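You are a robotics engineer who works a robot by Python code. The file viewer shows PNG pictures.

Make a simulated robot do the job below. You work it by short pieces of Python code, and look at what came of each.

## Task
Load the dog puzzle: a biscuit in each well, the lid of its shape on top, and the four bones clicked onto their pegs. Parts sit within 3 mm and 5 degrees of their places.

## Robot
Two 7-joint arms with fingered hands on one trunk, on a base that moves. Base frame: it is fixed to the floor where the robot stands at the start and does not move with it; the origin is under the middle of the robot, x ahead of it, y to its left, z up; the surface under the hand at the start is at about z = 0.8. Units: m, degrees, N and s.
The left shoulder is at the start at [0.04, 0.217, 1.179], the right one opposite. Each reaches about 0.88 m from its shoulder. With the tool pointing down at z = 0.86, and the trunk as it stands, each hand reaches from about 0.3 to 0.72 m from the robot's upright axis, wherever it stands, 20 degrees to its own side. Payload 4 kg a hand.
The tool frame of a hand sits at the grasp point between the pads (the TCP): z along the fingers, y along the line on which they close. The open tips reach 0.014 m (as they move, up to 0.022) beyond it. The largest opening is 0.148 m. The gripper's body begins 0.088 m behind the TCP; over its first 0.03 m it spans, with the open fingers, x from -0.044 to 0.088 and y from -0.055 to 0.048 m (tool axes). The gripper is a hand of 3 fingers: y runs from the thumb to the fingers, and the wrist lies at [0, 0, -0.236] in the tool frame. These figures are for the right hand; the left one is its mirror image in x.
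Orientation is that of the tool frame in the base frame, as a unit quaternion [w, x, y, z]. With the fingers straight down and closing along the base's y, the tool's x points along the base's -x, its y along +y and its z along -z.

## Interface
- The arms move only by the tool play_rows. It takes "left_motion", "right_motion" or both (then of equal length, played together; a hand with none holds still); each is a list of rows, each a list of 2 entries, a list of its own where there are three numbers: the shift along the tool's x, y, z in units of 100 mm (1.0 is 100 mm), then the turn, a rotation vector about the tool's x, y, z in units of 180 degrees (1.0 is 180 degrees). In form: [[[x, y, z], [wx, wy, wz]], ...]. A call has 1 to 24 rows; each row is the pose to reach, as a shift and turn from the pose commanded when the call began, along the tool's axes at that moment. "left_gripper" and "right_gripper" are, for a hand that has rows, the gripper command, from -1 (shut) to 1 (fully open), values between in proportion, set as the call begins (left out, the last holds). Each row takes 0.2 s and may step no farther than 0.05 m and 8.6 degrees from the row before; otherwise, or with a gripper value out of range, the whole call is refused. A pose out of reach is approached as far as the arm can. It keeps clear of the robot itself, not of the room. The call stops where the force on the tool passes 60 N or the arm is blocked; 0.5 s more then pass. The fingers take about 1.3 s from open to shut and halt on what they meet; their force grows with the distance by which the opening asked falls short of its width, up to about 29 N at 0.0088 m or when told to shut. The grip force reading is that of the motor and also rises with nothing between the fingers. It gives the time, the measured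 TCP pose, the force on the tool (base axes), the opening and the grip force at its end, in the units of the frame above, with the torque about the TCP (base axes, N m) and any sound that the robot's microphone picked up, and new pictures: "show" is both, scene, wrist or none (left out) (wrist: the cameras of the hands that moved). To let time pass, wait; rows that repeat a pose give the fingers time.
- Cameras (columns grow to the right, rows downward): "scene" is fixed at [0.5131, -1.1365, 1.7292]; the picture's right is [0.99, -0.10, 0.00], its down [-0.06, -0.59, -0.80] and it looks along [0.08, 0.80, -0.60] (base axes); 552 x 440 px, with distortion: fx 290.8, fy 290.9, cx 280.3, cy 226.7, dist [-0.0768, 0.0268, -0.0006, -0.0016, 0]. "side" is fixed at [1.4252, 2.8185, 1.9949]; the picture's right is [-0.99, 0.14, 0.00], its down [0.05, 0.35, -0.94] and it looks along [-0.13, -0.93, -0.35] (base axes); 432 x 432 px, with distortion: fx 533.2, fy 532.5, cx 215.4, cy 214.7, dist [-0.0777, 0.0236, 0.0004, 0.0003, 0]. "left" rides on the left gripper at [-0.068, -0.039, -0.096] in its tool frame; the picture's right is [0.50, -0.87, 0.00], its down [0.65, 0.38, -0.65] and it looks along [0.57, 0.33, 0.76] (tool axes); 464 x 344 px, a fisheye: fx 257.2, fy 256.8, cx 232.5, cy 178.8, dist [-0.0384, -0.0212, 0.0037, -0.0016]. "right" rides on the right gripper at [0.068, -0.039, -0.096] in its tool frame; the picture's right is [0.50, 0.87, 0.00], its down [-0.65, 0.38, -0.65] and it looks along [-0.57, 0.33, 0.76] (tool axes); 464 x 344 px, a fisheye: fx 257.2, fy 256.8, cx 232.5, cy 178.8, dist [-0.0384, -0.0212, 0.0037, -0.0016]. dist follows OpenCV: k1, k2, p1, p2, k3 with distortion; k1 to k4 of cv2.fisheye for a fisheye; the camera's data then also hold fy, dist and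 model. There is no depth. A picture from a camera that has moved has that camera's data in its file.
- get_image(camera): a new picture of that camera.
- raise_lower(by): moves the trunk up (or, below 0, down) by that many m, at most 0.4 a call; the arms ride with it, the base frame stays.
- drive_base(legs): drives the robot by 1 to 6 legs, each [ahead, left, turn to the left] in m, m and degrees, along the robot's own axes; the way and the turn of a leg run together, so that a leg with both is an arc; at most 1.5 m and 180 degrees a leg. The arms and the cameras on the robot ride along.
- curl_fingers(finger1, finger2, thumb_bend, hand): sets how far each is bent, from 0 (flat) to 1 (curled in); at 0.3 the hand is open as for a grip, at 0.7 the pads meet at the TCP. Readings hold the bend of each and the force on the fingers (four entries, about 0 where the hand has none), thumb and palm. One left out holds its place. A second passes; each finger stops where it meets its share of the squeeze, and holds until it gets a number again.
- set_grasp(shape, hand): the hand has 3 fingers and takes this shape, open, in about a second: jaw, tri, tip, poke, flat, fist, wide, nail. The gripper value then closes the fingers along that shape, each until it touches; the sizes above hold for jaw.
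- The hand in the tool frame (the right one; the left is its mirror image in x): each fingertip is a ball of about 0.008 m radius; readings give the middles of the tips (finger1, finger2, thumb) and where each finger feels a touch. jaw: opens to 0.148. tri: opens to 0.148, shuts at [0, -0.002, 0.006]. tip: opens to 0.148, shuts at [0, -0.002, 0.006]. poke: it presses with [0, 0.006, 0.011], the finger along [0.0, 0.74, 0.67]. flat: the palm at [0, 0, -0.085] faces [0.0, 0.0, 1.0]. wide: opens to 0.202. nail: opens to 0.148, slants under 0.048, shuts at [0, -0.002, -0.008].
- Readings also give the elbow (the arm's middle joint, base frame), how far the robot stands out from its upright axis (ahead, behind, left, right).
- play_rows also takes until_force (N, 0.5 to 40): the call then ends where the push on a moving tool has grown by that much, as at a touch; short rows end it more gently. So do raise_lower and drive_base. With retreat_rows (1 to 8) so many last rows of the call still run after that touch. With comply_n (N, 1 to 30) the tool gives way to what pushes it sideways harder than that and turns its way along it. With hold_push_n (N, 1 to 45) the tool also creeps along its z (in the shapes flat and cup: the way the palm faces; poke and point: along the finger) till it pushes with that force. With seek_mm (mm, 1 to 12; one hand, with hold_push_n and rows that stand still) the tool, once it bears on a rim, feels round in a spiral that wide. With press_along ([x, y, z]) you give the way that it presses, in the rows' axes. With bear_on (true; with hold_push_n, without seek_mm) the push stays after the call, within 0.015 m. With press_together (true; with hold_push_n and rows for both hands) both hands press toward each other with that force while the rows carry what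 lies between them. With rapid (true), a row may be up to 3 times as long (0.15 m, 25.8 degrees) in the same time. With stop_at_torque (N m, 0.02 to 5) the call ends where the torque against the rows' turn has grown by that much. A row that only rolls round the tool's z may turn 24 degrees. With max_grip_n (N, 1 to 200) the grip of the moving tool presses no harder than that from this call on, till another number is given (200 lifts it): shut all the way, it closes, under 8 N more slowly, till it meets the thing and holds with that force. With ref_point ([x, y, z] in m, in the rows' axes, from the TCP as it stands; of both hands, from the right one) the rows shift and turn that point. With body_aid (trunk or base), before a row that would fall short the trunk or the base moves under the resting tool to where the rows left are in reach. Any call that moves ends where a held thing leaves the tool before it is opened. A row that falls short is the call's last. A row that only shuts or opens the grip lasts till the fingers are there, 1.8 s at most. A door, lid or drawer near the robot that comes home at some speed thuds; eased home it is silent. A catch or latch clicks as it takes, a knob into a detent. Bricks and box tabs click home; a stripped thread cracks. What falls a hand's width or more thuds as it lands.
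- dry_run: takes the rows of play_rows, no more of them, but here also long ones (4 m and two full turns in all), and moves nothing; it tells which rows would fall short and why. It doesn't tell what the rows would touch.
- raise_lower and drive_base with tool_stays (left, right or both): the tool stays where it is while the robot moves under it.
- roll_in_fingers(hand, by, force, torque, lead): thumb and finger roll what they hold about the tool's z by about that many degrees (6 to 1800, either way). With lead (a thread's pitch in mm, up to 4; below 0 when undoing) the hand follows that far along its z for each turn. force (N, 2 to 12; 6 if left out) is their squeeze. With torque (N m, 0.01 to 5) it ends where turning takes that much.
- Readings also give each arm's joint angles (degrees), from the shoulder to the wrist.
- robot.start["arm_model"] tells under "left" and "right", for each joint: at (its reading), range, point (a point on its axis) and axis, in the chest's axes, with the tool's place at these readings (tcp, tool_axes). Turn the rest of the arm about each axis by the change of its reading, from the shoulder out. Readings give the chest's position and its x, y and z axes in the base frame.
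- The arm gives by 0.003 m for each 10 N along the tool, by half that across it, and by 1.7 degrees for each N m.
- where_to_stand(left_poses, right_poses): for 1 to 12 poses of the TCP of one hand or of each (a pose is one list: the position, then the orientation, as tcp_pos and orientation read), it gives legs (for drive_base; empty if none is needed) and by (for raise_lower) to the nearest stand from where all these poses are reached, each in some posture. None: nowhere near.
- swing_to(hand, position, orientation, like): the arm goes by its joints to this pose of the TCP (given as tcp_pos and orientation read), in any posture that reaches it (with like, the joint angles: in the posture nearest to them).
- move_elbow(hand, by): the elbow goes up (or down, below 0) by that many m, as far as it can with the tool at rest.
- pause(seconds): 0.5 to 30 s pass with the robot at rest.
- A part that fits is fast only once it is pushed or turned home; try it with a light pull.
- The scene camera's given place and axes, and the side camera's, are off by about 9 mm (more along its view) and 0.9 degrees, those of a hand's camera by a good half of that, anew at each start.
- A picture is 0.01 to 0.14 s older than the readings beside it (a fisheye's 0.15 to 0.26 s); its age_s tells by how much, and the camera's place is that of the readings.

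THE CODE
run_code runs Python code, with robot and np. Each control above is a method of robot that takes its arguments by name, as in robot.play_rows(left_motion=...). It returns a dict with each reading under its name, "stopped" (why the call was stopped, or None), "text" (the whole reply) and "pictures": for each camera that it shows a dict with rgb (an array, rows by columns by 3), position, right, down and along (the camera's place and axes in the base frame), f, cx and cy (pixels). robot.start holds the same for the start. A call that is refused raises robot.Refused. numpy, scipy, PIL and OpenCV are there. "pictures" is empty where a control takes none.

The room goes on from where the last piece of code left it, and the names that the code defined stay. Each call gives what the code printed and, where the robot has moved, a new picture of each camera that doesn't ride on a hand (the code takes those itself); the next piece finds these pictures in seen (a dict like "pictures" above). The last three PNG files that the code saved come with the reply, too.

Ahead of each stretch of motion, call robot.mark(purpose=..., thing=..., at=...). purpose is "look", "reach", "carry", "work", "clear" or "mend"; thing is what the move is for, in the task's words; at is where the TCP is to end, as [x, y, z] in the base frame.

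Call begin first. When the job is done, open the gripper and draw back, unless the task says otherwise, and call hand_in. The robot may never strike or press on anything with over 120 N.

Request:
begin()

```text
The code runs in /workdir/runs/start0.
time_s: 0.0
left_tcp_pos: [0.4524, 0.0155, 1.1355]
left_orientation: [0.0, 0.0, 1.0, 0.0]
left_ft_force: [-0.4, 0.3, -0.3]
left_moment: [0.01, -0.02, 0.0]
left_width: 0.1482
left_gripper_force: 0.2
left_shape: jaw
left_bend: [0.3, 0.3, 0.3]
left_finger forces: [0.1, 0.0, 0.0, 0.0, 0.0, 0.0]
left_fingertips: [[-0.071, 0.0407, 0.006], [0.0707, 0.0411, 0.0054], [-0.0001, -0.0815, 0.0052]]
left_joint angles: [115.7, 14.8, -90.0, 91.9, -104.4, 117.4, -51.1]
left_elbow: [0.3657, 0.2803, 1.3393]
right_tcp_pos: [0.3884, -0.3956, 1.0333]
right_orientation: [-0.001, 0.0, 1.0, 0.001]
right_ft_force: [0.1, 0.4, -0.3]
right_moment: [-0.01, -0.04, 0.01]
right_width: 0.1479
right_gripper_force: 0.0
right_shape: jaw
right_bend: [0.3, 0.3, 0.3]
right_finger forces: [0.0, 0.1, 0.0, 0.1, 0.0, 0.0]
right_fingertips: [[0.0704, 0.0413, 0.0058], [-0.0704, 0.0405, 0.0063], [0.0007, -0.0816, 0.0068]]
right_joint angles: [-21.0, 128.0, 10.9, 116.3, -82.9, 74.8, 99.6]
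right_elbow: [0.1512, -0.5023, 1.3841]
trunk travel left (down, up): [-0.35, 0.156]
robot x, y, heading: [0.0001, 0.0012, -0.0]
stands out: [0.547, 0.276, 0.336, 0.584]
chest position: [0.0039, -0.0017, 1.1794]
chest axes: [[1.0, 0.0, -0.004], [0.0, 1.0, 0.0016], [0.004, -0.0016, 1.0]]
at 0 s; pictures: scene, side
```

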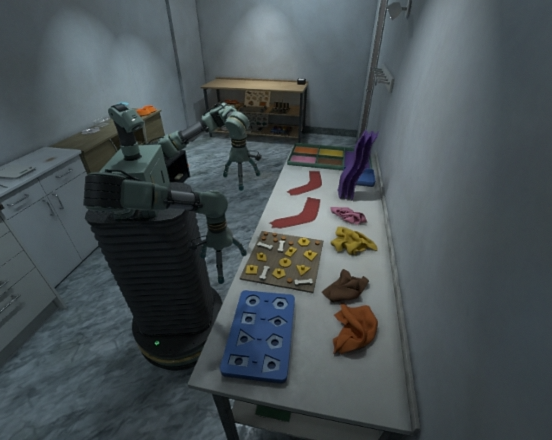

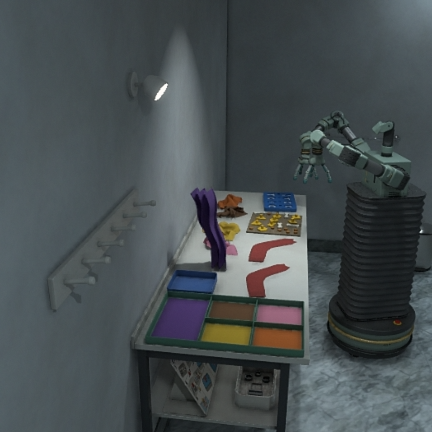

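```python
import numpy as np, cv2
from PIL import Image
print(robot.start.keys())
for k,v in robot.start.items():
    if k not in ('pictures','text'): print(k, v)
for c in ['scene','left','right']:
    r = robot.get_image(camera=c)
    print(r.keys())
    p = r['pictures'][c]
    print({k:v for k,v in p.items() if k!='rgb'})
    globals()['p_'+c]=p
im=Image.fromarray(p_scene['rgb']).crop((200,215,350,400)).resize((900,1110),Image.LANCZOS); im.save('a.png')
Image.fromarray(p_left['rgb']).resize((1392,1032),Image.LANCZOS).save('b.png')
Image.fromarray(p_right['rgb']).resize((1392,1032),Image.LANCZOS).save('c.png')
```

```text
dict_keys(['stopped', 'text', 'time_s', 'left_tcp_pos', 'left_orientation', 'left_ft_force', 'left_moment', 'left_width', 'left_gripper_force', 'left_shape', 'left_bend', 'left_finger forces', 'left_fingertips', 'left_joint angles', 'left_elbow', 'right_tcp_pos', 'right_orientation', 'right_ft_force', 'right_moment', 'right_width', 'right_gripper_force', 'right_shape', 'right_bend', 'right_finger forces', 'right_fingertips', 'right_joint angles', 'right_elbow', 'trunk travel left (down, up)', 'robot x, y, heading', 'stands out', 'chest position', 'chest axes', 'pictures', 'arm_model'])
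stopped None
time_s 0.0
left_tcp_pos [0.4524, 0.0155, 1.1355]
left_orientation [0.0, 0.0, 1.0, 0.0]
left_ft_force [-0.4, 0.3, -0.3]
left_moment [0.01, -0.02, 0.0]
left_width 0.1482
left_gripper_force 0.2
left_shape jaw
left_bend [0.3, 0.3, 0.3]
left_finger forces [0.1, 0.0, 0.0, 0.0, 0.0, 0.0]
left_fingertips [[-0.071, 0.0407, 0.006], [0.0707, 0.0411, 0.0054], [-0.0001, -0.0815, 0.0052]]
left_joint angles [115.7, 14.8, -90.0, 91.9, -104.4, 117.4, -51.1]
left_elbow [0.3657, 0.2803, 1.3393]
right_tcp_pos [0.3884, -0.3956, 1.0333]
right_orientation [-0.001, 0.0, 1.0, 0.001]
right_ft_force [0.1, 0.4, -0.3]
right_moment [-0.01, -0.04, 0.01]
right_width 0.1479
right_gripper_force 0.0
right_shape jaw
right_bend [0.3, 0.3, 0.3]
right_finger forces [0.0, 0.1, 0.0, 0.1, 0.0, 0.0]
right_fingertips [[0.0704, 0.0413, 0.0058], [-0.0704, 0.0405, 0.0063], [0.0007, -0.0816, 0.0068]]
right_joint angles [-21.0, 128.0, 10.9, 116.3, -82.9, 74.8, 99.6]
right_elbow [0.1512, -0.5023, 1.3841]
trunk travel left (down, up) [-0.35, 0.156]
robot x, y, heading [0.0001, 0.0012, -0.0]
stands out [0.547, 0.276, 0.336, 0.584]
chest position [0.0039, -0.0017, 1.1794]
chest axes [[1.0, 0.0, -0.004], [0.0, 1.0, 0.0016], [0.004, -0.0016, 1.0]]
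arm_model {'left': {'at': [115.75, 14.77, -90.03, 91.9, -104.43, 117.4, -51.08], 'range': [[-66.0, 170.0], [-23.0, 147.0], [-147.0, 147.0], [2.0, 144.0], [-164.0, 164.0], [-164.0, 164.0], [-172.0, 172.0]], 'point': [[0.0353, 0.1483, 0.0007], [0.0353, 0.2184, 0.0006], [0.1306, 0.2464, 0.047], [0.3597, 0.2827, 0.1585], [0.4039, 0.2028, 0.1801], [0.4418, 0.0187, 0.1987], [0.4421, 0.0185, 0.1437]], 'axis': [[0.0, -1.0, 0.0016], [-0.438, 0.0014, 0.899], [-0.8693, -0.2556, -0.4231], [0.4378, -0.0009, -0.8991], [-0.2005, 0.9747, -0.0986], [0.5402, 0.6751, 0.5024], [-0.0071, 0.0023, 1.0]], 'slides': [False, False, False, False, False, False, False], 'tcp': [0.4434, 0.0181, -0.0369], 'tool_axes': [[-1.0, -0.0003, -0.0071], [-0.0003, 1.0, -0.0023], [0.0071, -0.0023, -1.0]]}, 'right': {'at': [-20.97, 128.01, 10.92, 116.31, -82.94, 74.77, 99.57], 'range': [[-66.0, 170.0], [-23.0, 147.0], [-147.0, 147.0], [2.0, 144.0], [-164.0, 164.0], [-164.0, 164.0], [-172.0, 172.0]], 'point': [[0.0353, -0.1446, 0.0012], [0.0353, -0.2147, 0.0013], [0.0592, -0.3009, 0.0645], [0.1442, -0.4987, 0.2058], [0.2318, -0.478, 0.1792], [0.3779, -0.3925, 0.0957], [0.3783, -0.3925, 0.0407]], 'axis': [[0.0, -1.0, 0.0016], [-0.9352, 0.0006, 0.3542], [0.2181, -0.787, 0.5771], [0.0968, 0.6058, 0.7897], [0.7739, 0.4531, -0.4425], [-0.1405, 0.8531, -0.5024], [0.0069, -0.0015, -1.0]], 'slides': [False, False, False, False, False, False, False], 'tcp': [0.3796, -0.3928, -0.14], 'tool_axes': [[-1.0, 0.0, -0.0069], [0.0, 1.0, -0.0015], [0.0069, -0.0015, -1.0]]}}
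dict_keys(['stopped', 'text', 'taken', 'pictures'])
{'position': array([ 0.5131, -1.1365,  1.7292]), 'right': array([ 0.9948, -0.1023,  0.    ]), 'down': array([-0.0609, -0.5924, -0.8033]), 'along': array([ 0.0822,  0.7991, -0.5955]), 'f': 290.8, 'cx': 280.3, 'cy': 226.7, 'fy': 290.9, 'dist': array([-0.0768,  0.0268, -0.0006, -0.0016,  0.    ]), 'model': 'radial', 'age_s': 0.015}
dict_keys(['stopped', 'text', 'taken', 'pictures'])
{'position': array([ 0.5204, -0.0254,  1.2317]), 'right': array([-4.971e-01, -8.677e-01,  2.000e-04]), 'down': array([-0.6552,  0.3756,  0.6555]), 'along': array([-0.5689,  0.3256, -0.7552]), 'f': 257.2, 'cx': 232.5, 'cy': 178.8, 'fy': 256.8, 'dist': array([-0.0384, -0.0212,  0.0037, -0.0016]), 'model': 'fisheye', 'age_s': 0.209}
dict_keys(['stopped', 'text', 'taken', 'pictures'])
{'position': array([ 0.3212, -0.4348,  1.1297]), 'right': array([-0.4994,  0.8663,  0.0013]), 'down': array([0.6551, 0.3767, 0.6551]), 'along': array([ 0.567 ,  0.328 , -0.7556]), 'f': 257.2, 'cx': 232.5, 'cy': 178.8, 'fy': 256.8, 'dist': array([-0.0384, -0.0212,  0.0037, -0.0016]), 'model': 'fisheye', 'age_s': 0.214}
at 0 s; pictures: a.png, b.png, c.png
```

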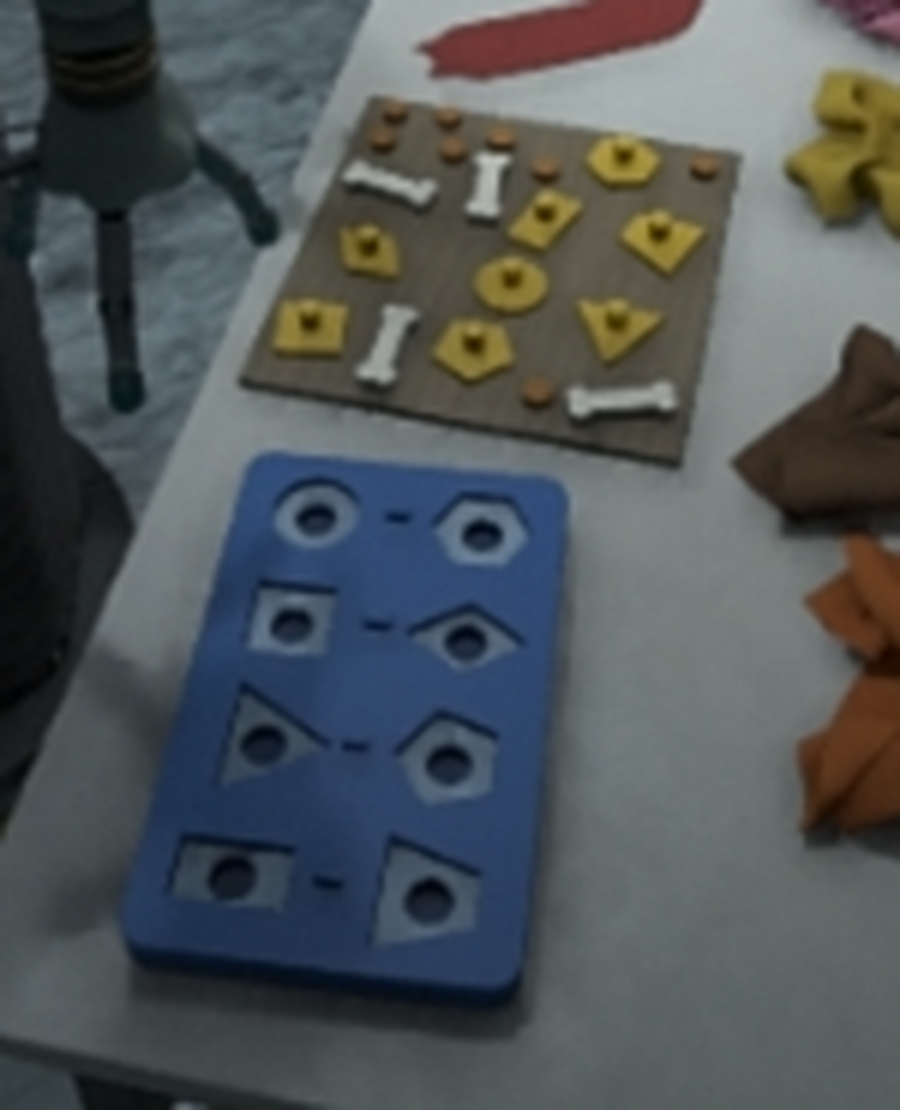

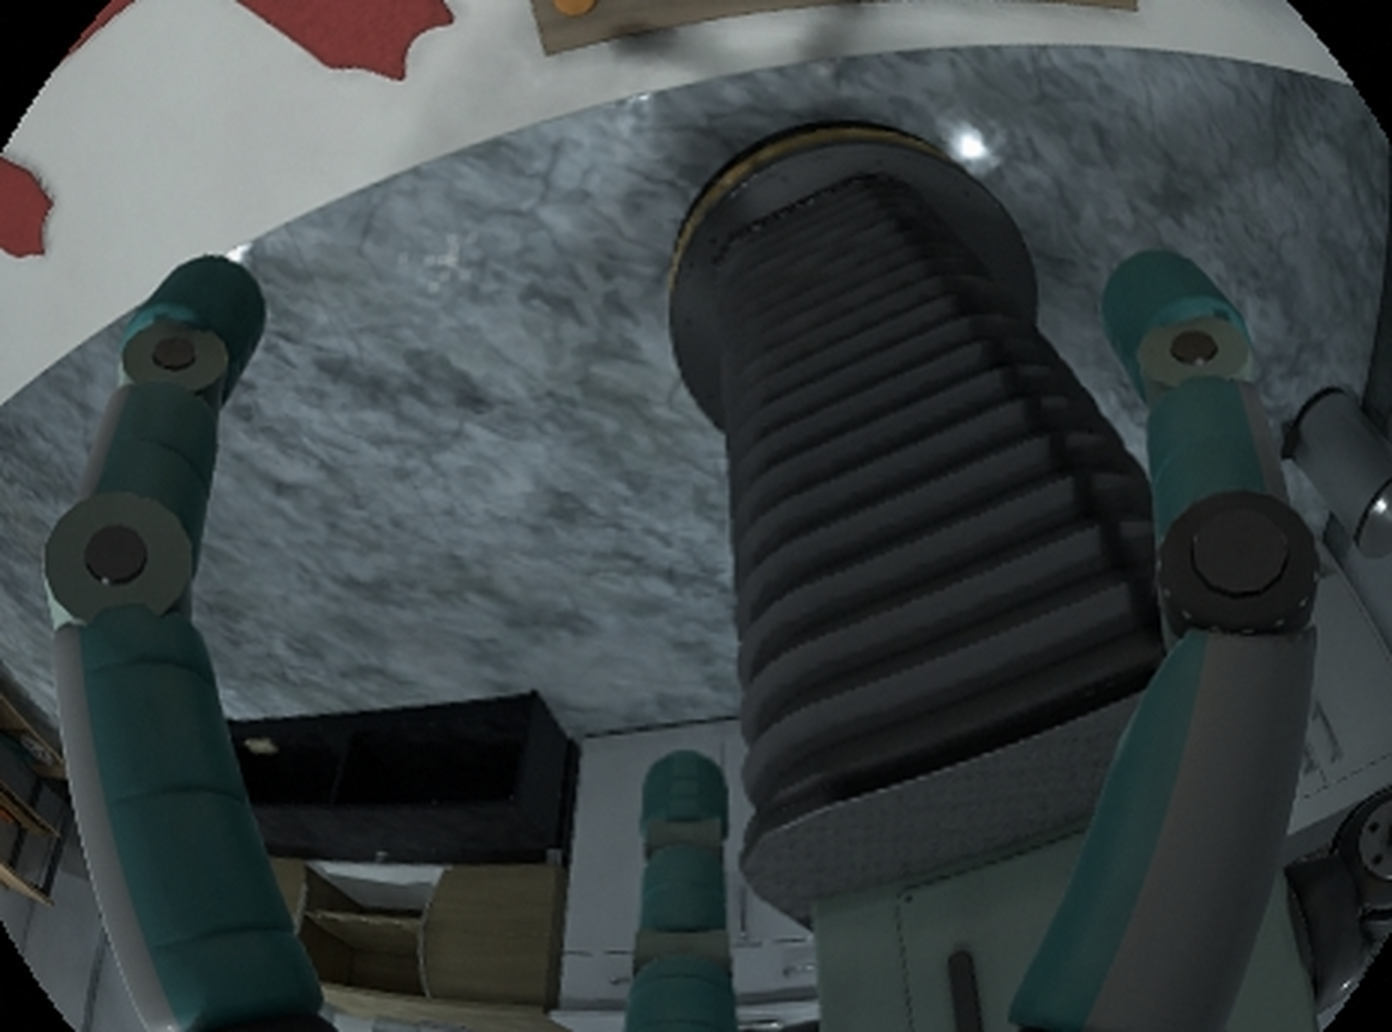

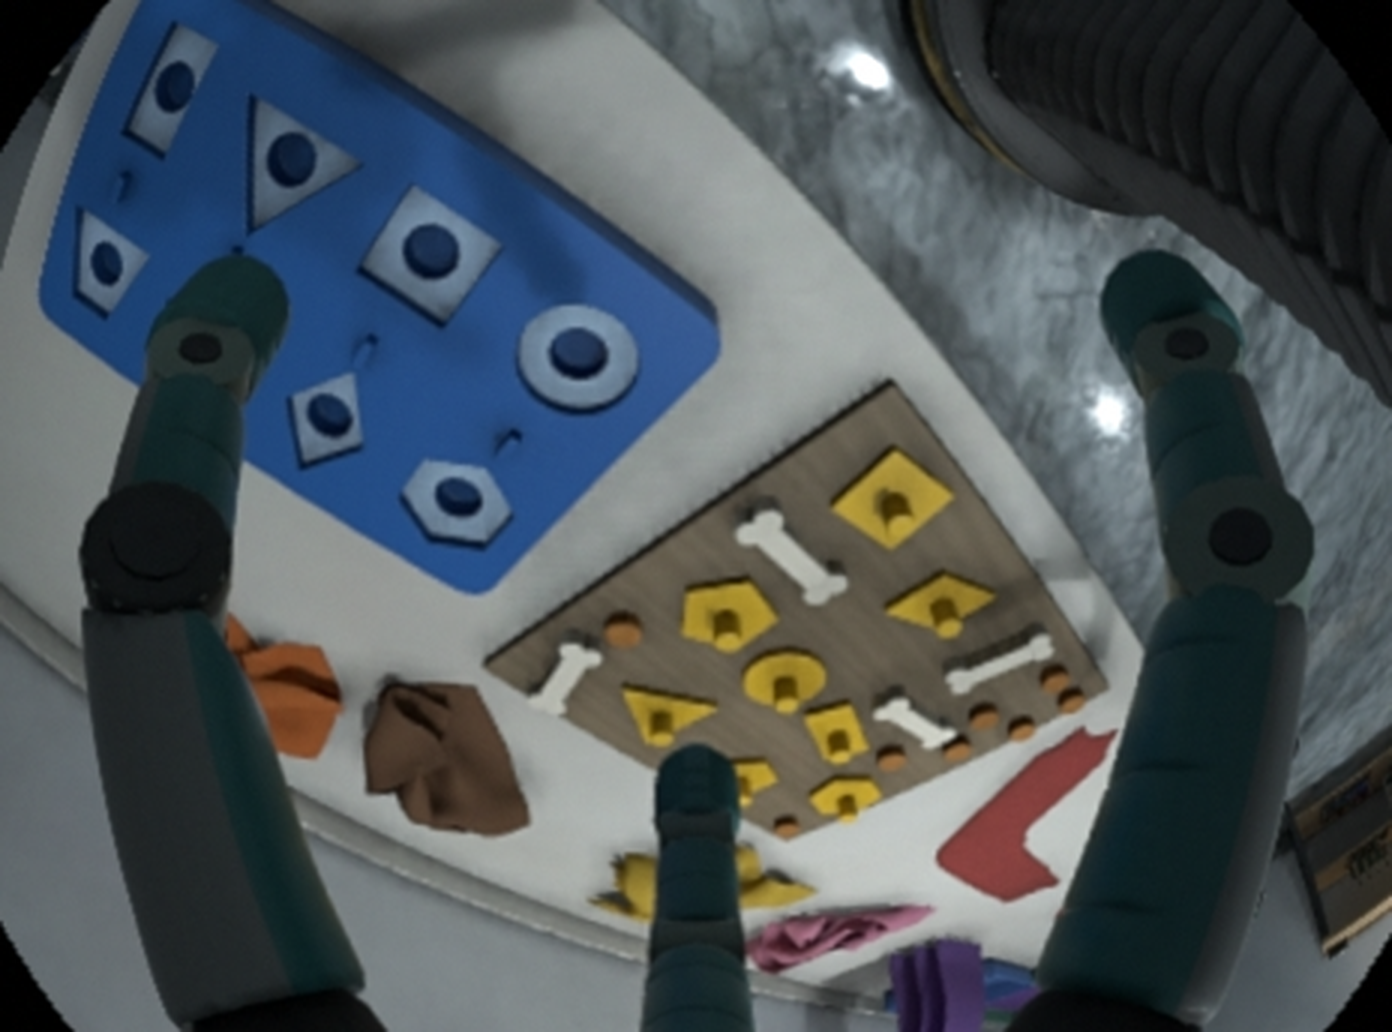

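```python
import numpy as np, cv2, pickle, os
from PIL import Image, ImageDraw
from scipy.spatial.transform import Rotation as Rot
def camR(p):
    R=np.stack([p['right'],p['down'],p['along']],1).astype(float)
    u,s,vt=np.linalg.svd(R); return u@vt
def proj(p,P):
    P=np.asarray(P,float); sh=P.shape[:-1]
    X=(P.reshape(-1,3)-p['position'])@camR(p)
    d=p['dist']
    if p['model']=='fisheye':
        r=np.hypot(X[:,0],X[:,1]); th=np.arctan2(r,X[:,2])
        td=th*(1+d[0]*th**2+d[1]*th**4+d[2]*th**6+d[3]*th**8)
        s=td/np.maximum(r,1e-12); x=X[:,0]*s; y=X[:,1]*s
        x=np.where(th>1.35,1e3,x)
    else:
        a=X[:,0]/X[:,2]; b=X[:,1]/X[:,2]; r2=a*a+b*b
        k=1+d[0]*r2+d[1]*r2**2+d[4]*r2**3
        x=a*k+2*d[2]*a*b+d[3]*(r2+2*a*a); y=b*k+d[2]*(r2+2*b*b)+2*d[3]*a*b
    return np.stack([p['f']*x+p['cx'],p['fy']*y+p['cy']],-1).reshape(sh+(2,))
def ray(p,uv):
    uv=np.asarray(uv,float); sh=uv.shape[:-1]; uv=uv.reshape(-1,2)
    x=(uv[:,0]-p['cx'])/p['f']; y=(uv[:,1]-p['cy'])/p['fy']; d=p['dist']
    if p['model']=='fisheye':
        td=np.hypot(x,y); th=td.copy()
        for _ in range(20):
            f=th*(1+d[0]*th**2+d[1]*th**4+d[2]*th**6+d[3]*th**8)-td
            th-=f/(1+3*d[0]*th**2+5*d[1]*th**4+7*d[2]*th**6+9*d[3]*th**8)
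        s=np.sin(th)/np.maximum(td,1e-12); V=np.stack([x*s,y*s,np.cos(th)],1)
    else:
        a,b=x.copy(),y.copy()
        for _ in range(30):
            r2=a*a+b*b; k=1+d[0]*r2+d[1]*r2**2+d[4]*r2**3
            a=(x-(2*d[2]*a*b+d[3]*(r2+2*a*a)))/k; b=(y-(d[2]*(r2+2*b*b)+2*d[3]*a*b))/k
        V=np.stack([a,b,np.ones_like(a)],1); V/=np.linalg.norm(V,axis=1)[:,None]
    return (V@camR(p).T).reshape(sh+(3,))
def onz(p,uv,z):
    V=ray(p,uv); t=(z-p['position'][2])/V[...,2]
    return p['position']+V*t[...,None]
def snap(c,n=6):
    ps=[robot.get_image(camera=c)['pictures'][c] for _ in range(n)]
    p=dict(ps[-1]); p['rgb']=np.mean([q['rgb'].astype(np.float32) for q in ps],0)
    return p
def u8(a): return np.clip(a,0,255).astype(np.uint8)
def ortho(p,x0,x1,y0,y1,z,res=0.0005,grid=0.05,gain=1.0):
    # picture: up = +x, left = +y
    xs=np.arange(x1,x0,-res); ys=np.arange(y1,y0,-res)
    Xg,Yg=np.meshgrid(xs,ys,indexing='ij')
    uv=proj(p,np.stack([Xg,Yg,np.full_like(Xg,z)],-1)).astype(np.float32)
    im=cv2.remap(p['rgb'].astype(np.float32),uv[...,0],uv[...,1],cv2.INTER_CUBIC)
    im=Image.fromarray(u8(im*gain)); 
    if grid:
        d=ImageDraw.Draw(im)
        for x in np.arange(np.ceil(x0/grid)*grid,x1,grid):
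            r=(x1-x)/res; d.line([(0,r),(12,r)],fill=(255,0,0)); d.text((14,r-5),'%.3f'%x,fill=(255,0,0))
            for y in np.arange(np.ceil(y0/grid)*grid,y1,grid):
                c=(y1-y)/res; d.line([(c-3,r),(c+3,r)],fill=(255,0,0)); d.line([(c,r-3),(c,r+3)],fill=(255,0,0))
        for y in np.arange(np.ceil(y0/grid)*grid,y1,grid):
            c=(y1-y)/res; d.text((c-15,2),'%.3f'%y,fill=(255,0,0))
    return im
S0=snap('scene',12); R0=snap('right',12); D0=snap('side',8)
ortho(S0,0.3,0.8,-0.7,0.15,0.81,res=0.0006,gain=1.4).save('a.png')
ortho(R0,0.3,0.8,-0.7,0.15,0.81,res=0.0006,gain=1.4).save('b.png')
Image.fromarray(u8(D0['rgb']*1.3)).crop((230,180,320,250)).resize((1170,910),Image.LANCZOS).save('c.png')
```

```text
at 0 s; pictures: a.png, b.png, c.png
```

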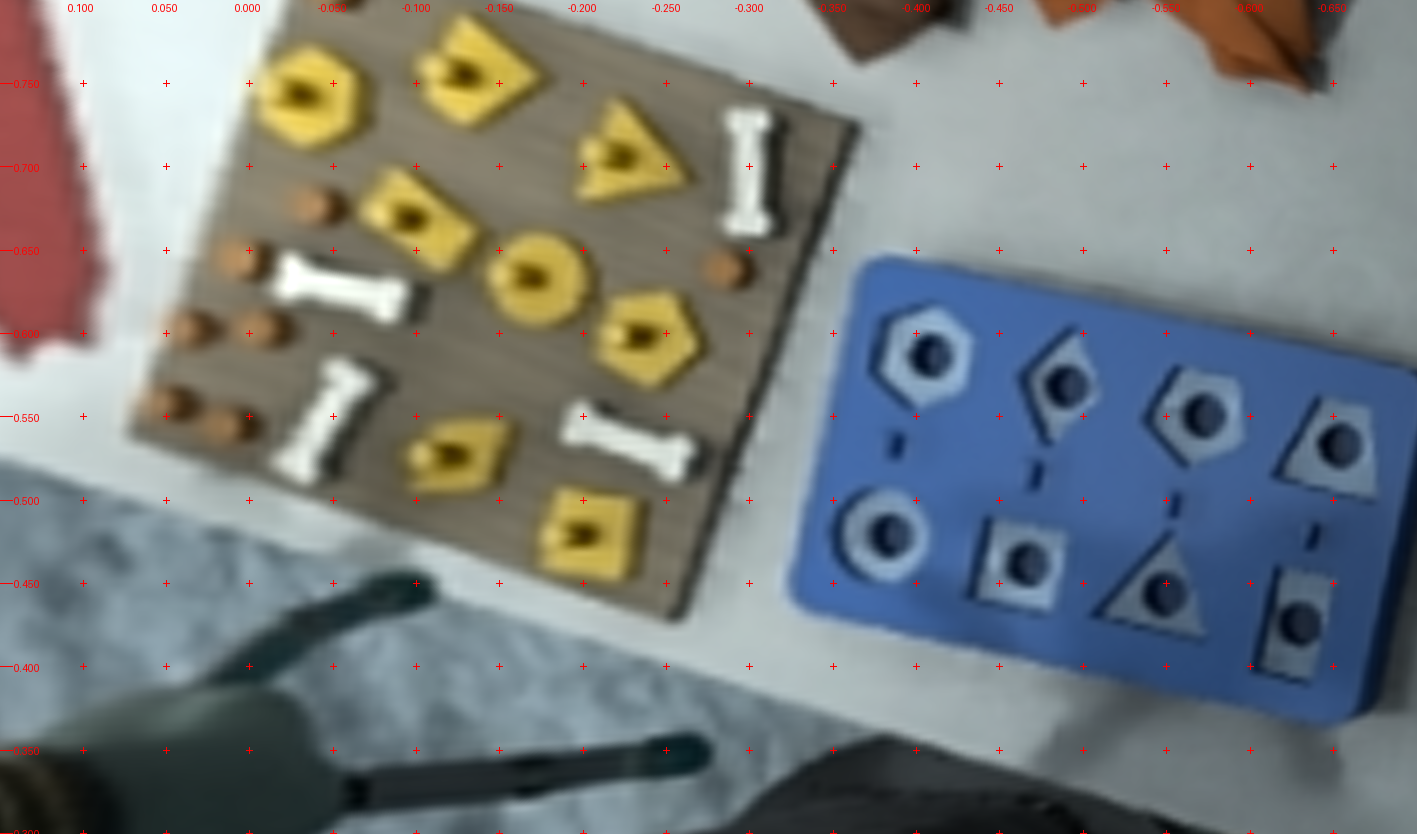

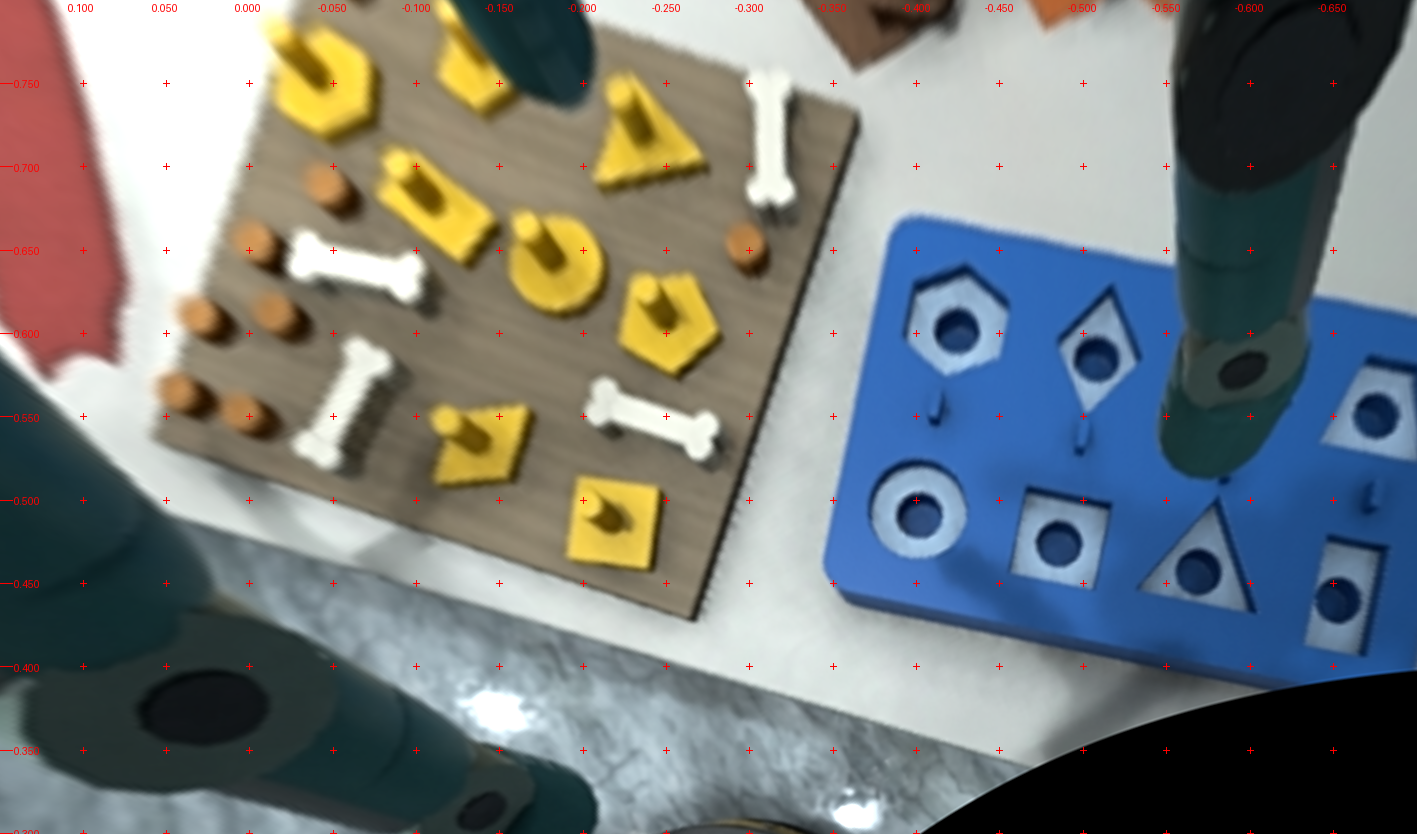

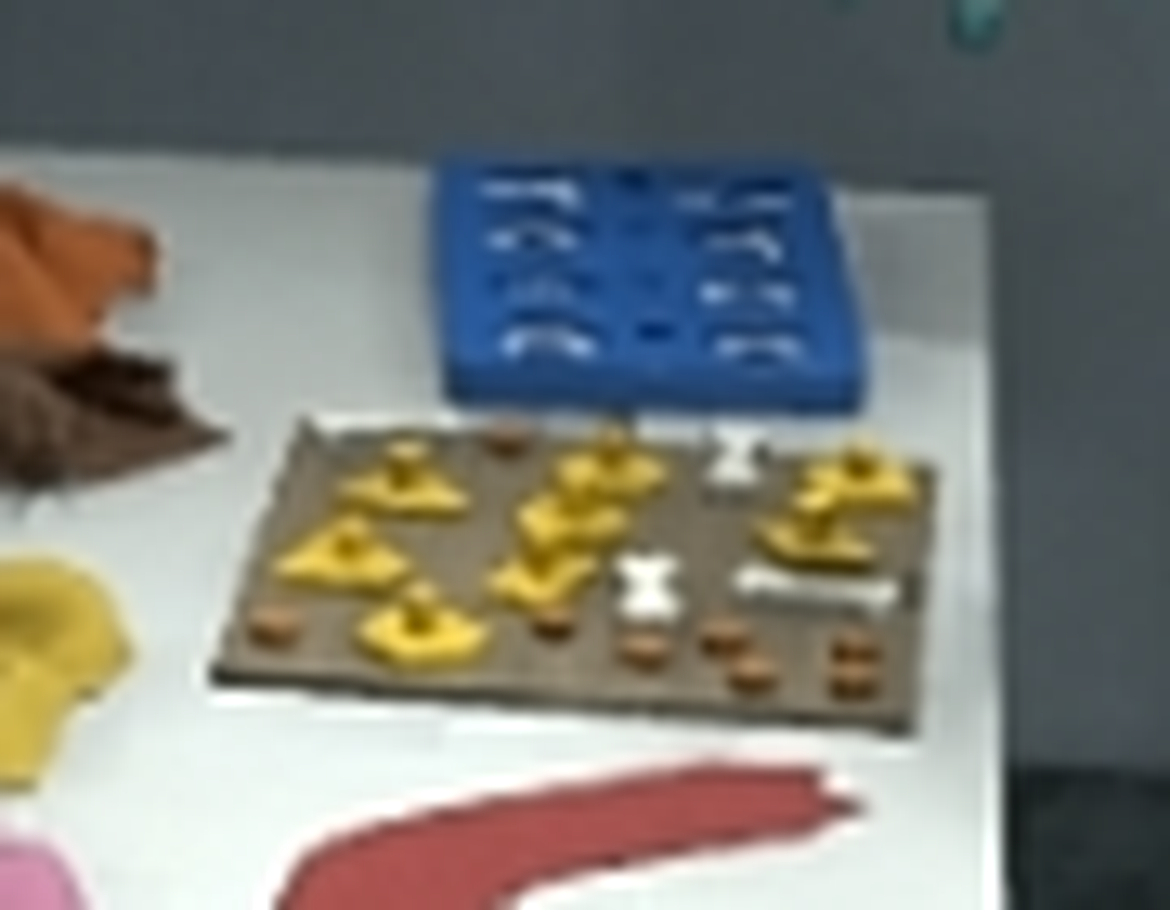

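```python
ortho(S0,0.25,0.9,-0.8,0.3,0.80,res=0.0008,gain=1.3).save('a.png')
Image.fromarray(u8(R0['rgb']*1.4)).crop((10,0,260,210)).resize((1500,1260),Image.BICUBIC).save('b.png')
Image.fromarray(u8(R0['rgb']*1.3)).crop((150,115,380,290)).resize((1610,1225),Image.BICUBIC).save('c.png')
def tri(obs):
    A=np.zeros((3,3)); b=np.zeros(3)
    for p,uv in obs:
        v=ray(p,np.array(uv)); M=np.eye(3)-np.outer(v,v); A+=M; b+=M@p['position']
    X=np.linalg.solve(A,b)
    return X,[np.round(proj(p,X)-uv,2) for p,uv in obs]
def o2uv(p,c,r,x1,y1,res,z): return proj(p,np.array([x1-r*res,y1-c*res,z]))
for name,s,r in [('tray near right',(680,622),(695,620)),('tray far right',(858,122),(858,112)),('tray near left',(128,433),(152,435)),('circle',(882,535),(918,508)),('square',(1020,563),(1060,538)),('biscuit',(727,270),(745,247))]:
    print(name,tri([(S0,o2uv(S0,*s,0.8,0.15,0.0006,0.81)),(R0,o2uv(R0,*r,0.8,0.15,0.0006,0.81))]))
import time
```

```text
tray near right (array([ 0.4264428 , -0.27026931,  0.82014053]), [array([-0.32,  0.47]), array([0.35, 1.62])])
tray far right (array([ 0.72655349, -0.36655309,  0.81375178]), [array([ 0.09, -0.28]), array([-0.22, -0.54])])
tray near left (array([0.54099809, 0.06776012, 0.80902641]), [array([0.21, 0.77]), array([1.2 , 1.09])])
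circle (array([ 0.47977132, -0.40362007,  0.83912958]), [array([-0.08,  0.09]), array([0.05, 0.34])])
square (array([ 0.46383148, -0.48173936,  0.8370659 ]), [array([ 0.04, -0.03]), array([-0.01, -0.13])])
biscuit (array([ 0.63519481, -0.30338396,  0.8271256 ]), [array([-0.07,  0.24]), array([0.23, 0.55])])
at 0 s; pictures: a.png, b.png, c.png
```

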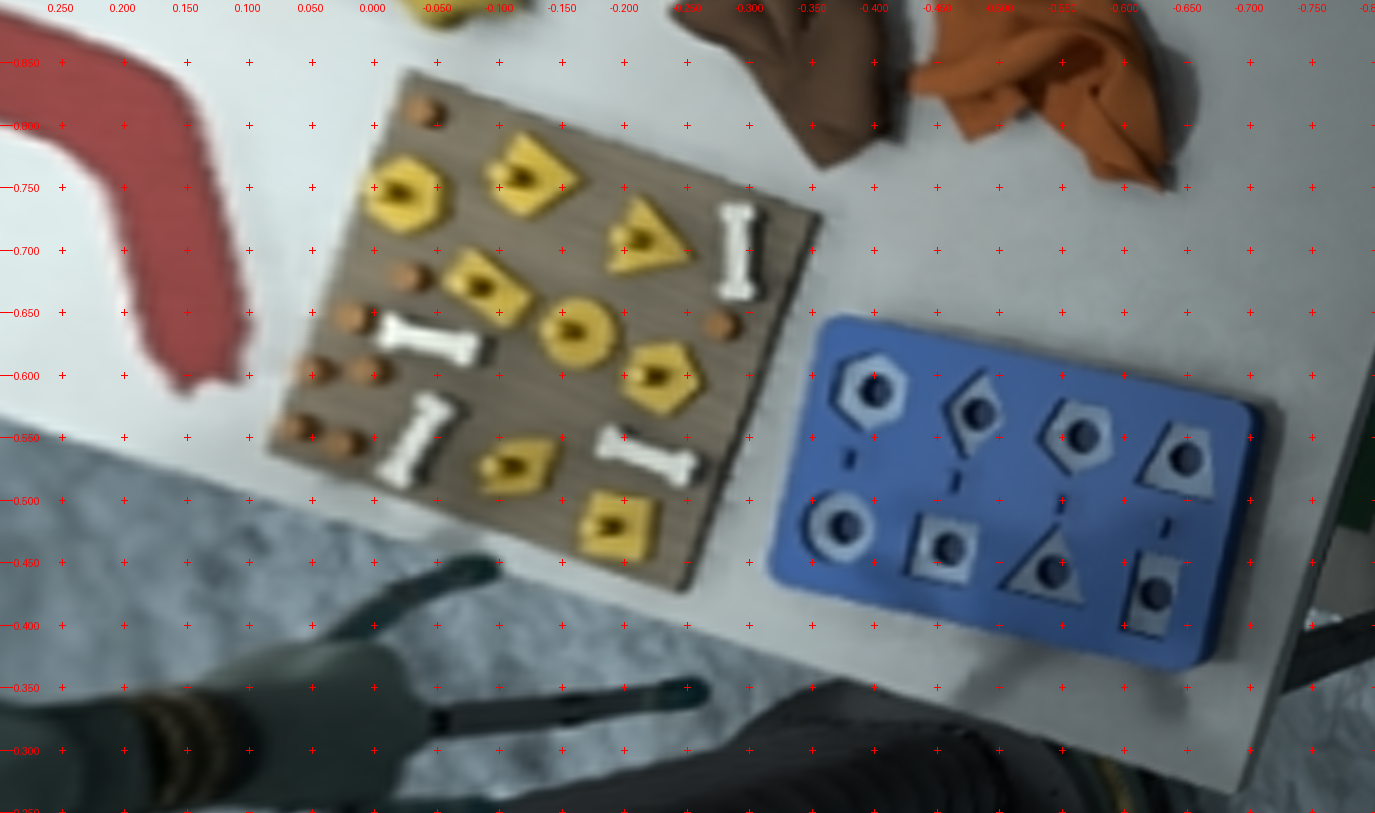

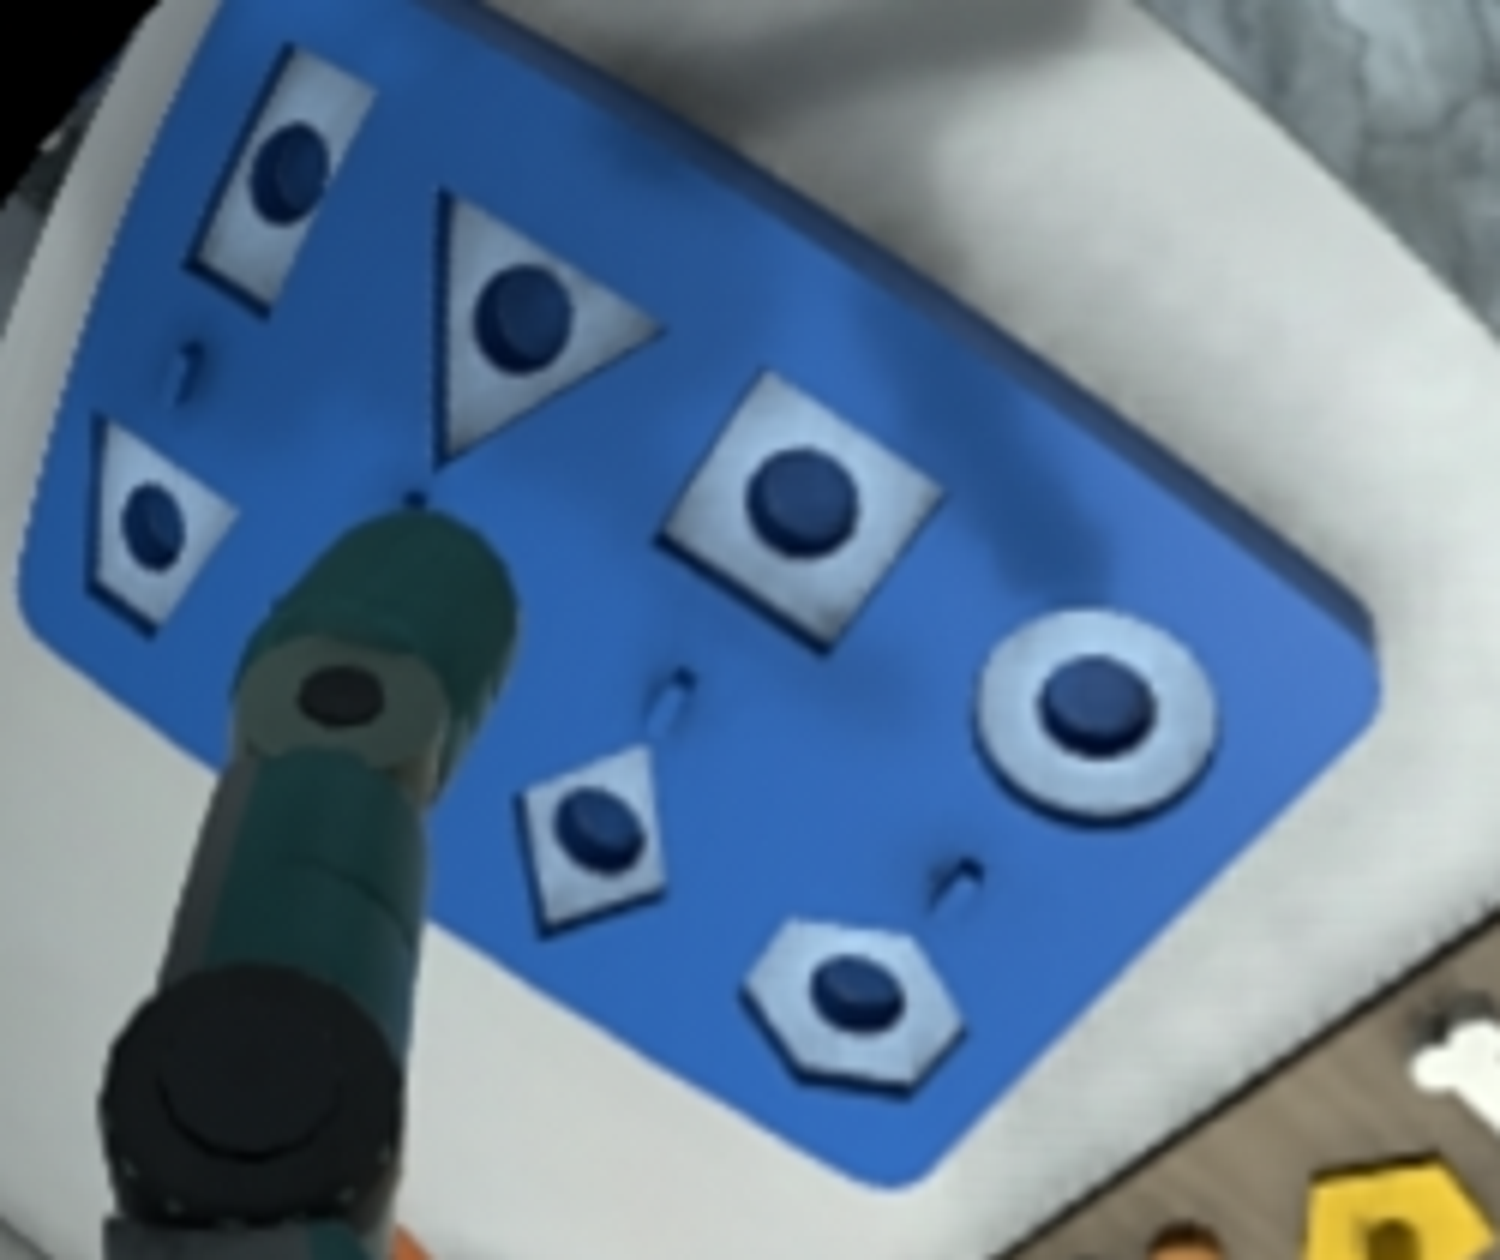

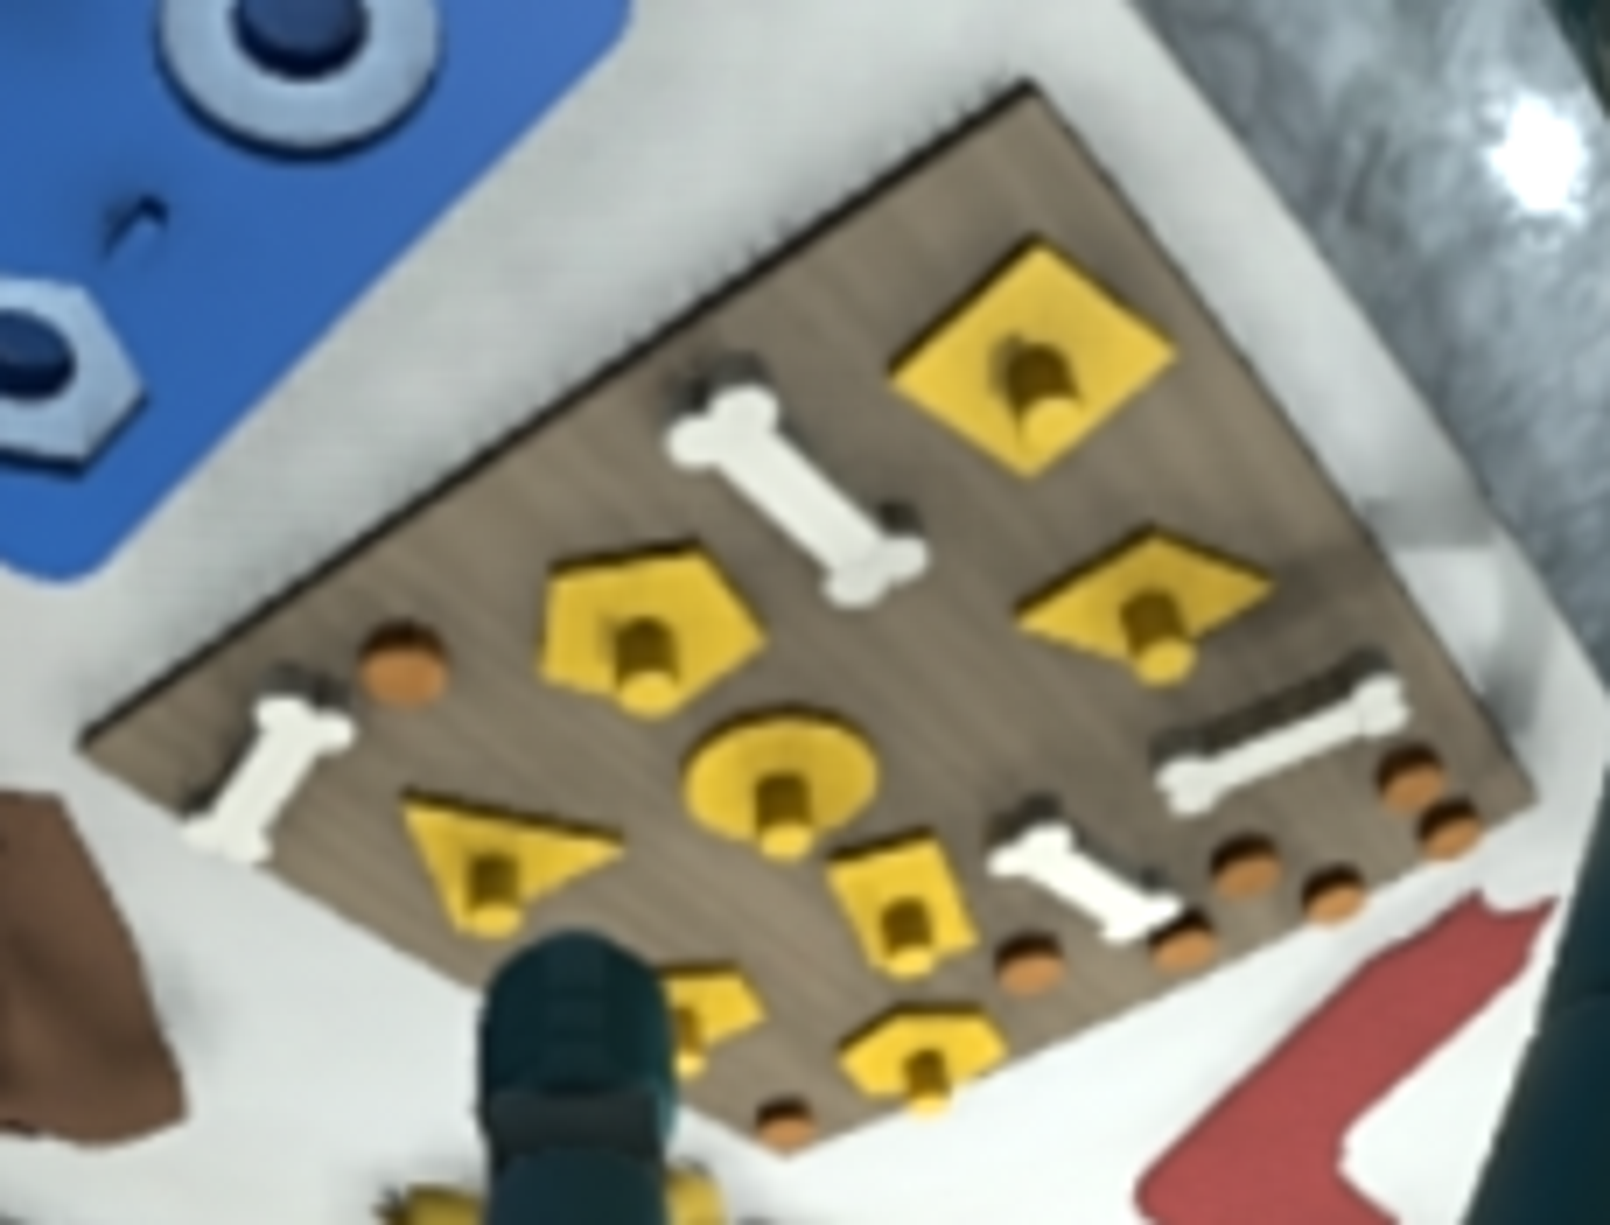

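```python
from scipy.optimize import least_squares
AM=robot.start['arm_model']
def fk(hand,q):
    m=AM[hand]; R=np.eye(3); t=np.zeros(3); pts=[]
    for i in range(7):
        a=np.array(m['axis'][i]); a/=np.linalg.norm(a); p=np.array(m['point'][i])
        pts.append(R@p+t)
        Ri=Rot.from_rotvec(a*np.radians(q[i]-m['at'][i])).as_matrix()
        t=R@(p-Ri@p)+t; R=R@Ri
    A=np.array(m['tool_axes']).T
    return R@np.array(m['tcp'])+t, R@A, np.array(pts)
def Rz(d): return Rot.from_euler('z',d,degrees=True).as_matrix()
RD=np.diag([-1.,1,-1])
def Rdown(yaw): return Rz(yaw)@RD
def ik(hand,P,R,q0,reg=0.00005):
    rg=np.array(AM[hand]['range'])
    def f(q):
        p,r,_=fk(hand,q)
        return np.r_[p-P,0.3*Rot.from_matrix(r@R.T).as_rotvec(),reg*(q-q0)*0.1]
    s=least_squares(f,np.clip(q0,rg[:,0]+1,rg[:,1]-1),bounds=(rg[:,0],rg[:,1]))
    return s.x,np.linalg.norm(s.fun[:6])
pts={'bisFL':(0.805,-0.06,.815),'bisNL':(0.555,0.04,.815),'bisM':(0.64,0,.815),'hexlid':(0.74,-0.05,.83),'bone':(0.70,-0.31,.82),'sq':(0.48,-0.21,.83),'circ':(0.48,-0.40,.84),'rect':(0.43,-0.65,.84),'trap':(0.535,-0.67,.84)}
q0=np.array(robot.start['right_joint angles'])
for base in [(0.13,-0.04,0),(0.12,-0.08,0),(0.13,-0.04,10),(0.11,-0.08,10),(0.09,-0.13,15)]:
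    print(base,'edge gap',0.455-(base[0]*np.cos(np.radians(17))-base[1]*np.sin(np.radians(17))))
    for k,P in pts.items():
        Pl=Rz(-base[2])@(np.array(P)-[base[0],base[1],1.179])
        q,e=ik('right',Pl,Rdown(-base[2]),q0)
        w=Pl+[0,0,0.236]-np.array([0.0353,-0.2147,0])
        print('  ',k,np.round(q),round(e,4),round(np.linalg.norm(w),3))
print(robot.where_to_stand(right_poses=[list(P)+[0,0,1,0] for P in pts.values()]))
```

```text
(0.13, -0.04, 0) edge gap 0.31898551353589594
   bisFL [-66. 147.  45. 101. -88.  43. 136.] 0.2417 0.681
   bisNL [ -66.  147.   50.  127. -104.   45.  167.] 0.224 0.505
   bisM [-66. 147.  48. 118. -99.  45. 156.] 0.2131 0.554
   hexlid [-66. 147.  47. 106. -91.  46. 142.] 0.2094 0.62
   bone [-66. 147.  28.  93. -76.  44. 116.] 0.0665 0.551
   sq [ -66.  147.   34.  132. -117.   49.  172.] 0.0352 0.337
   circ [ -57.  123.   20.  124. -113.   54.  135.] 0.0 0.362
   rect [-20. 106. -23.  94. -87.  55.  72.] 0.0 0.487
   trap [-62. 114.  17.  69. -74.  62.  58.] 0.0 0.565
(0.12, -0.08, 0) edge gap 0.3168536929066168
   bisFL [-66. 147.  47. 102. -89.  42. 139.] 0.2702 0.703
   bisNL [ -66.  147.   52.  127. -103.   44.  167.] 0.2555 0.537
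   bisM [-66. 147.  50. 118. -98.  44. 157.] 0.2442 0.582
   hexlid [-66. 147.  49. 107. -92.  45. 144.] 0.2391 0.644
   bone [-66. 147.  32.  95. -80.  45. 121.] 0.086 0.559
   sq [ -66.  147.   38.  131. -114.   50.  170.] 0.0612 0.354
   circ [ -61.  129.   25.  125. -114.   54.  144.] 0.0 0.357
   rect [-23. 107. -18. 101. -93.  55.  83.] 0.0 0.461
   trap [-60. 116.  16.  77. -77.  59.  68.] 0.0 0.544
(0.13, -0.04, 10) edge gap 0.31898551353589594
   bisFL [-66. 147.  39.  95. -83.  44. 136.] 0.1738 0.644
   bisNL [ -66.  147.   46.  124. -103.   47.  172.] 0.1706 0.472
   bisM [-66. 147.  43. 115. -97.  46. 161.] 0.153 0.518
   hexlid [-66. 147.  41. 101. -88.  47. 143.] 0.1432 0.583
   bone [-66. 147.  15.  89. -61.  39. 111.] 0.0134 0.517
   sq [ -66.  139.   31.  134. -118.   53.  172.] 0.0261 0.302
   circ [ -36.  104.    2.  130. -123.   67.  131.] 0.0 0.334
   rect [ -0. 113. -60.  97. -67.  38.  65.] 0.0 0.476
   trap [-22. 101. -19.  75. -83.  64.  60.] 0.0 0.549
(0.11, -0.08, 10) edge gap 0.32641674046624714
   bisFL [-66. 147.  41.  95. -84.  44. 138.] 0.206 0.675
   bisNL [ -66.  147.   48.  123. -102.   45.  172.] 0.2013 0.511
   bisM [-66. 147.  45. 113. -96.  45. 160.] 0.1852 0.555
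   hexlid [-66. 147.  43. 101. -88.  47. 144.] 0.1759 0.616
   bone [-66. 147.  20.  90. -68.  42. 117.] 0.0345 0.533
   sq [ -66.  147.   32.  128. -110.   49.  172.] 0.0305 0.327
   circ [ -52.  114.   15.  130. -120.   60.  142.] 0.0 0.335
   rect [ -6. 114. -52. 103. -75.  37.  79.] 0.0 0.453
   trap [-30. 101.  -8.  81. -88.  65.  69.] 0.0 0.532
(0.09, -0.13, 15) edge gap 0.33092425034937106
   bisFL [-66. 147.  40.  93. -82.  43. 140.] 0.2107 0.692
   bisNL [-66. 147.  48. 119. -99.  45. 172.] 0.2113 0.541
   bisM [-66. 147.  45. 110. -94.  45. 162.] 0.1935 0.58
   hexlid [-66. 147.  43.  98. -86.  46. 146.] 0.1819 0.636
   bone [-66. 147.  20.  89. -68.  42. 121.] 0.0348 0.535
   sq [ -66.  147.   34.  126. -105.   49.  172.] 0.0395 0.342
   circ [ -55.  115.   19.  132. -123.   61.  152.] 0.0 0.326
   rect [ -6. 117. -56. 111. -78.  30.  93.] 0.0 0.42
   trap [-18. 106. -27.  89. -83.  55.  79.] 0.0 0.504
{'stopped': None, 'text': 'legs: [[0.15, -0.075, 0.0], [0.0, 0.0, 15.0]]\nby: 0.0', 'legs': [[0.15, -0.075, 0.0], [0.0, 0.0, 15.0]], 'by': 0.0, 'pictures': {}}
at 0 s; pictures: scene, side
```

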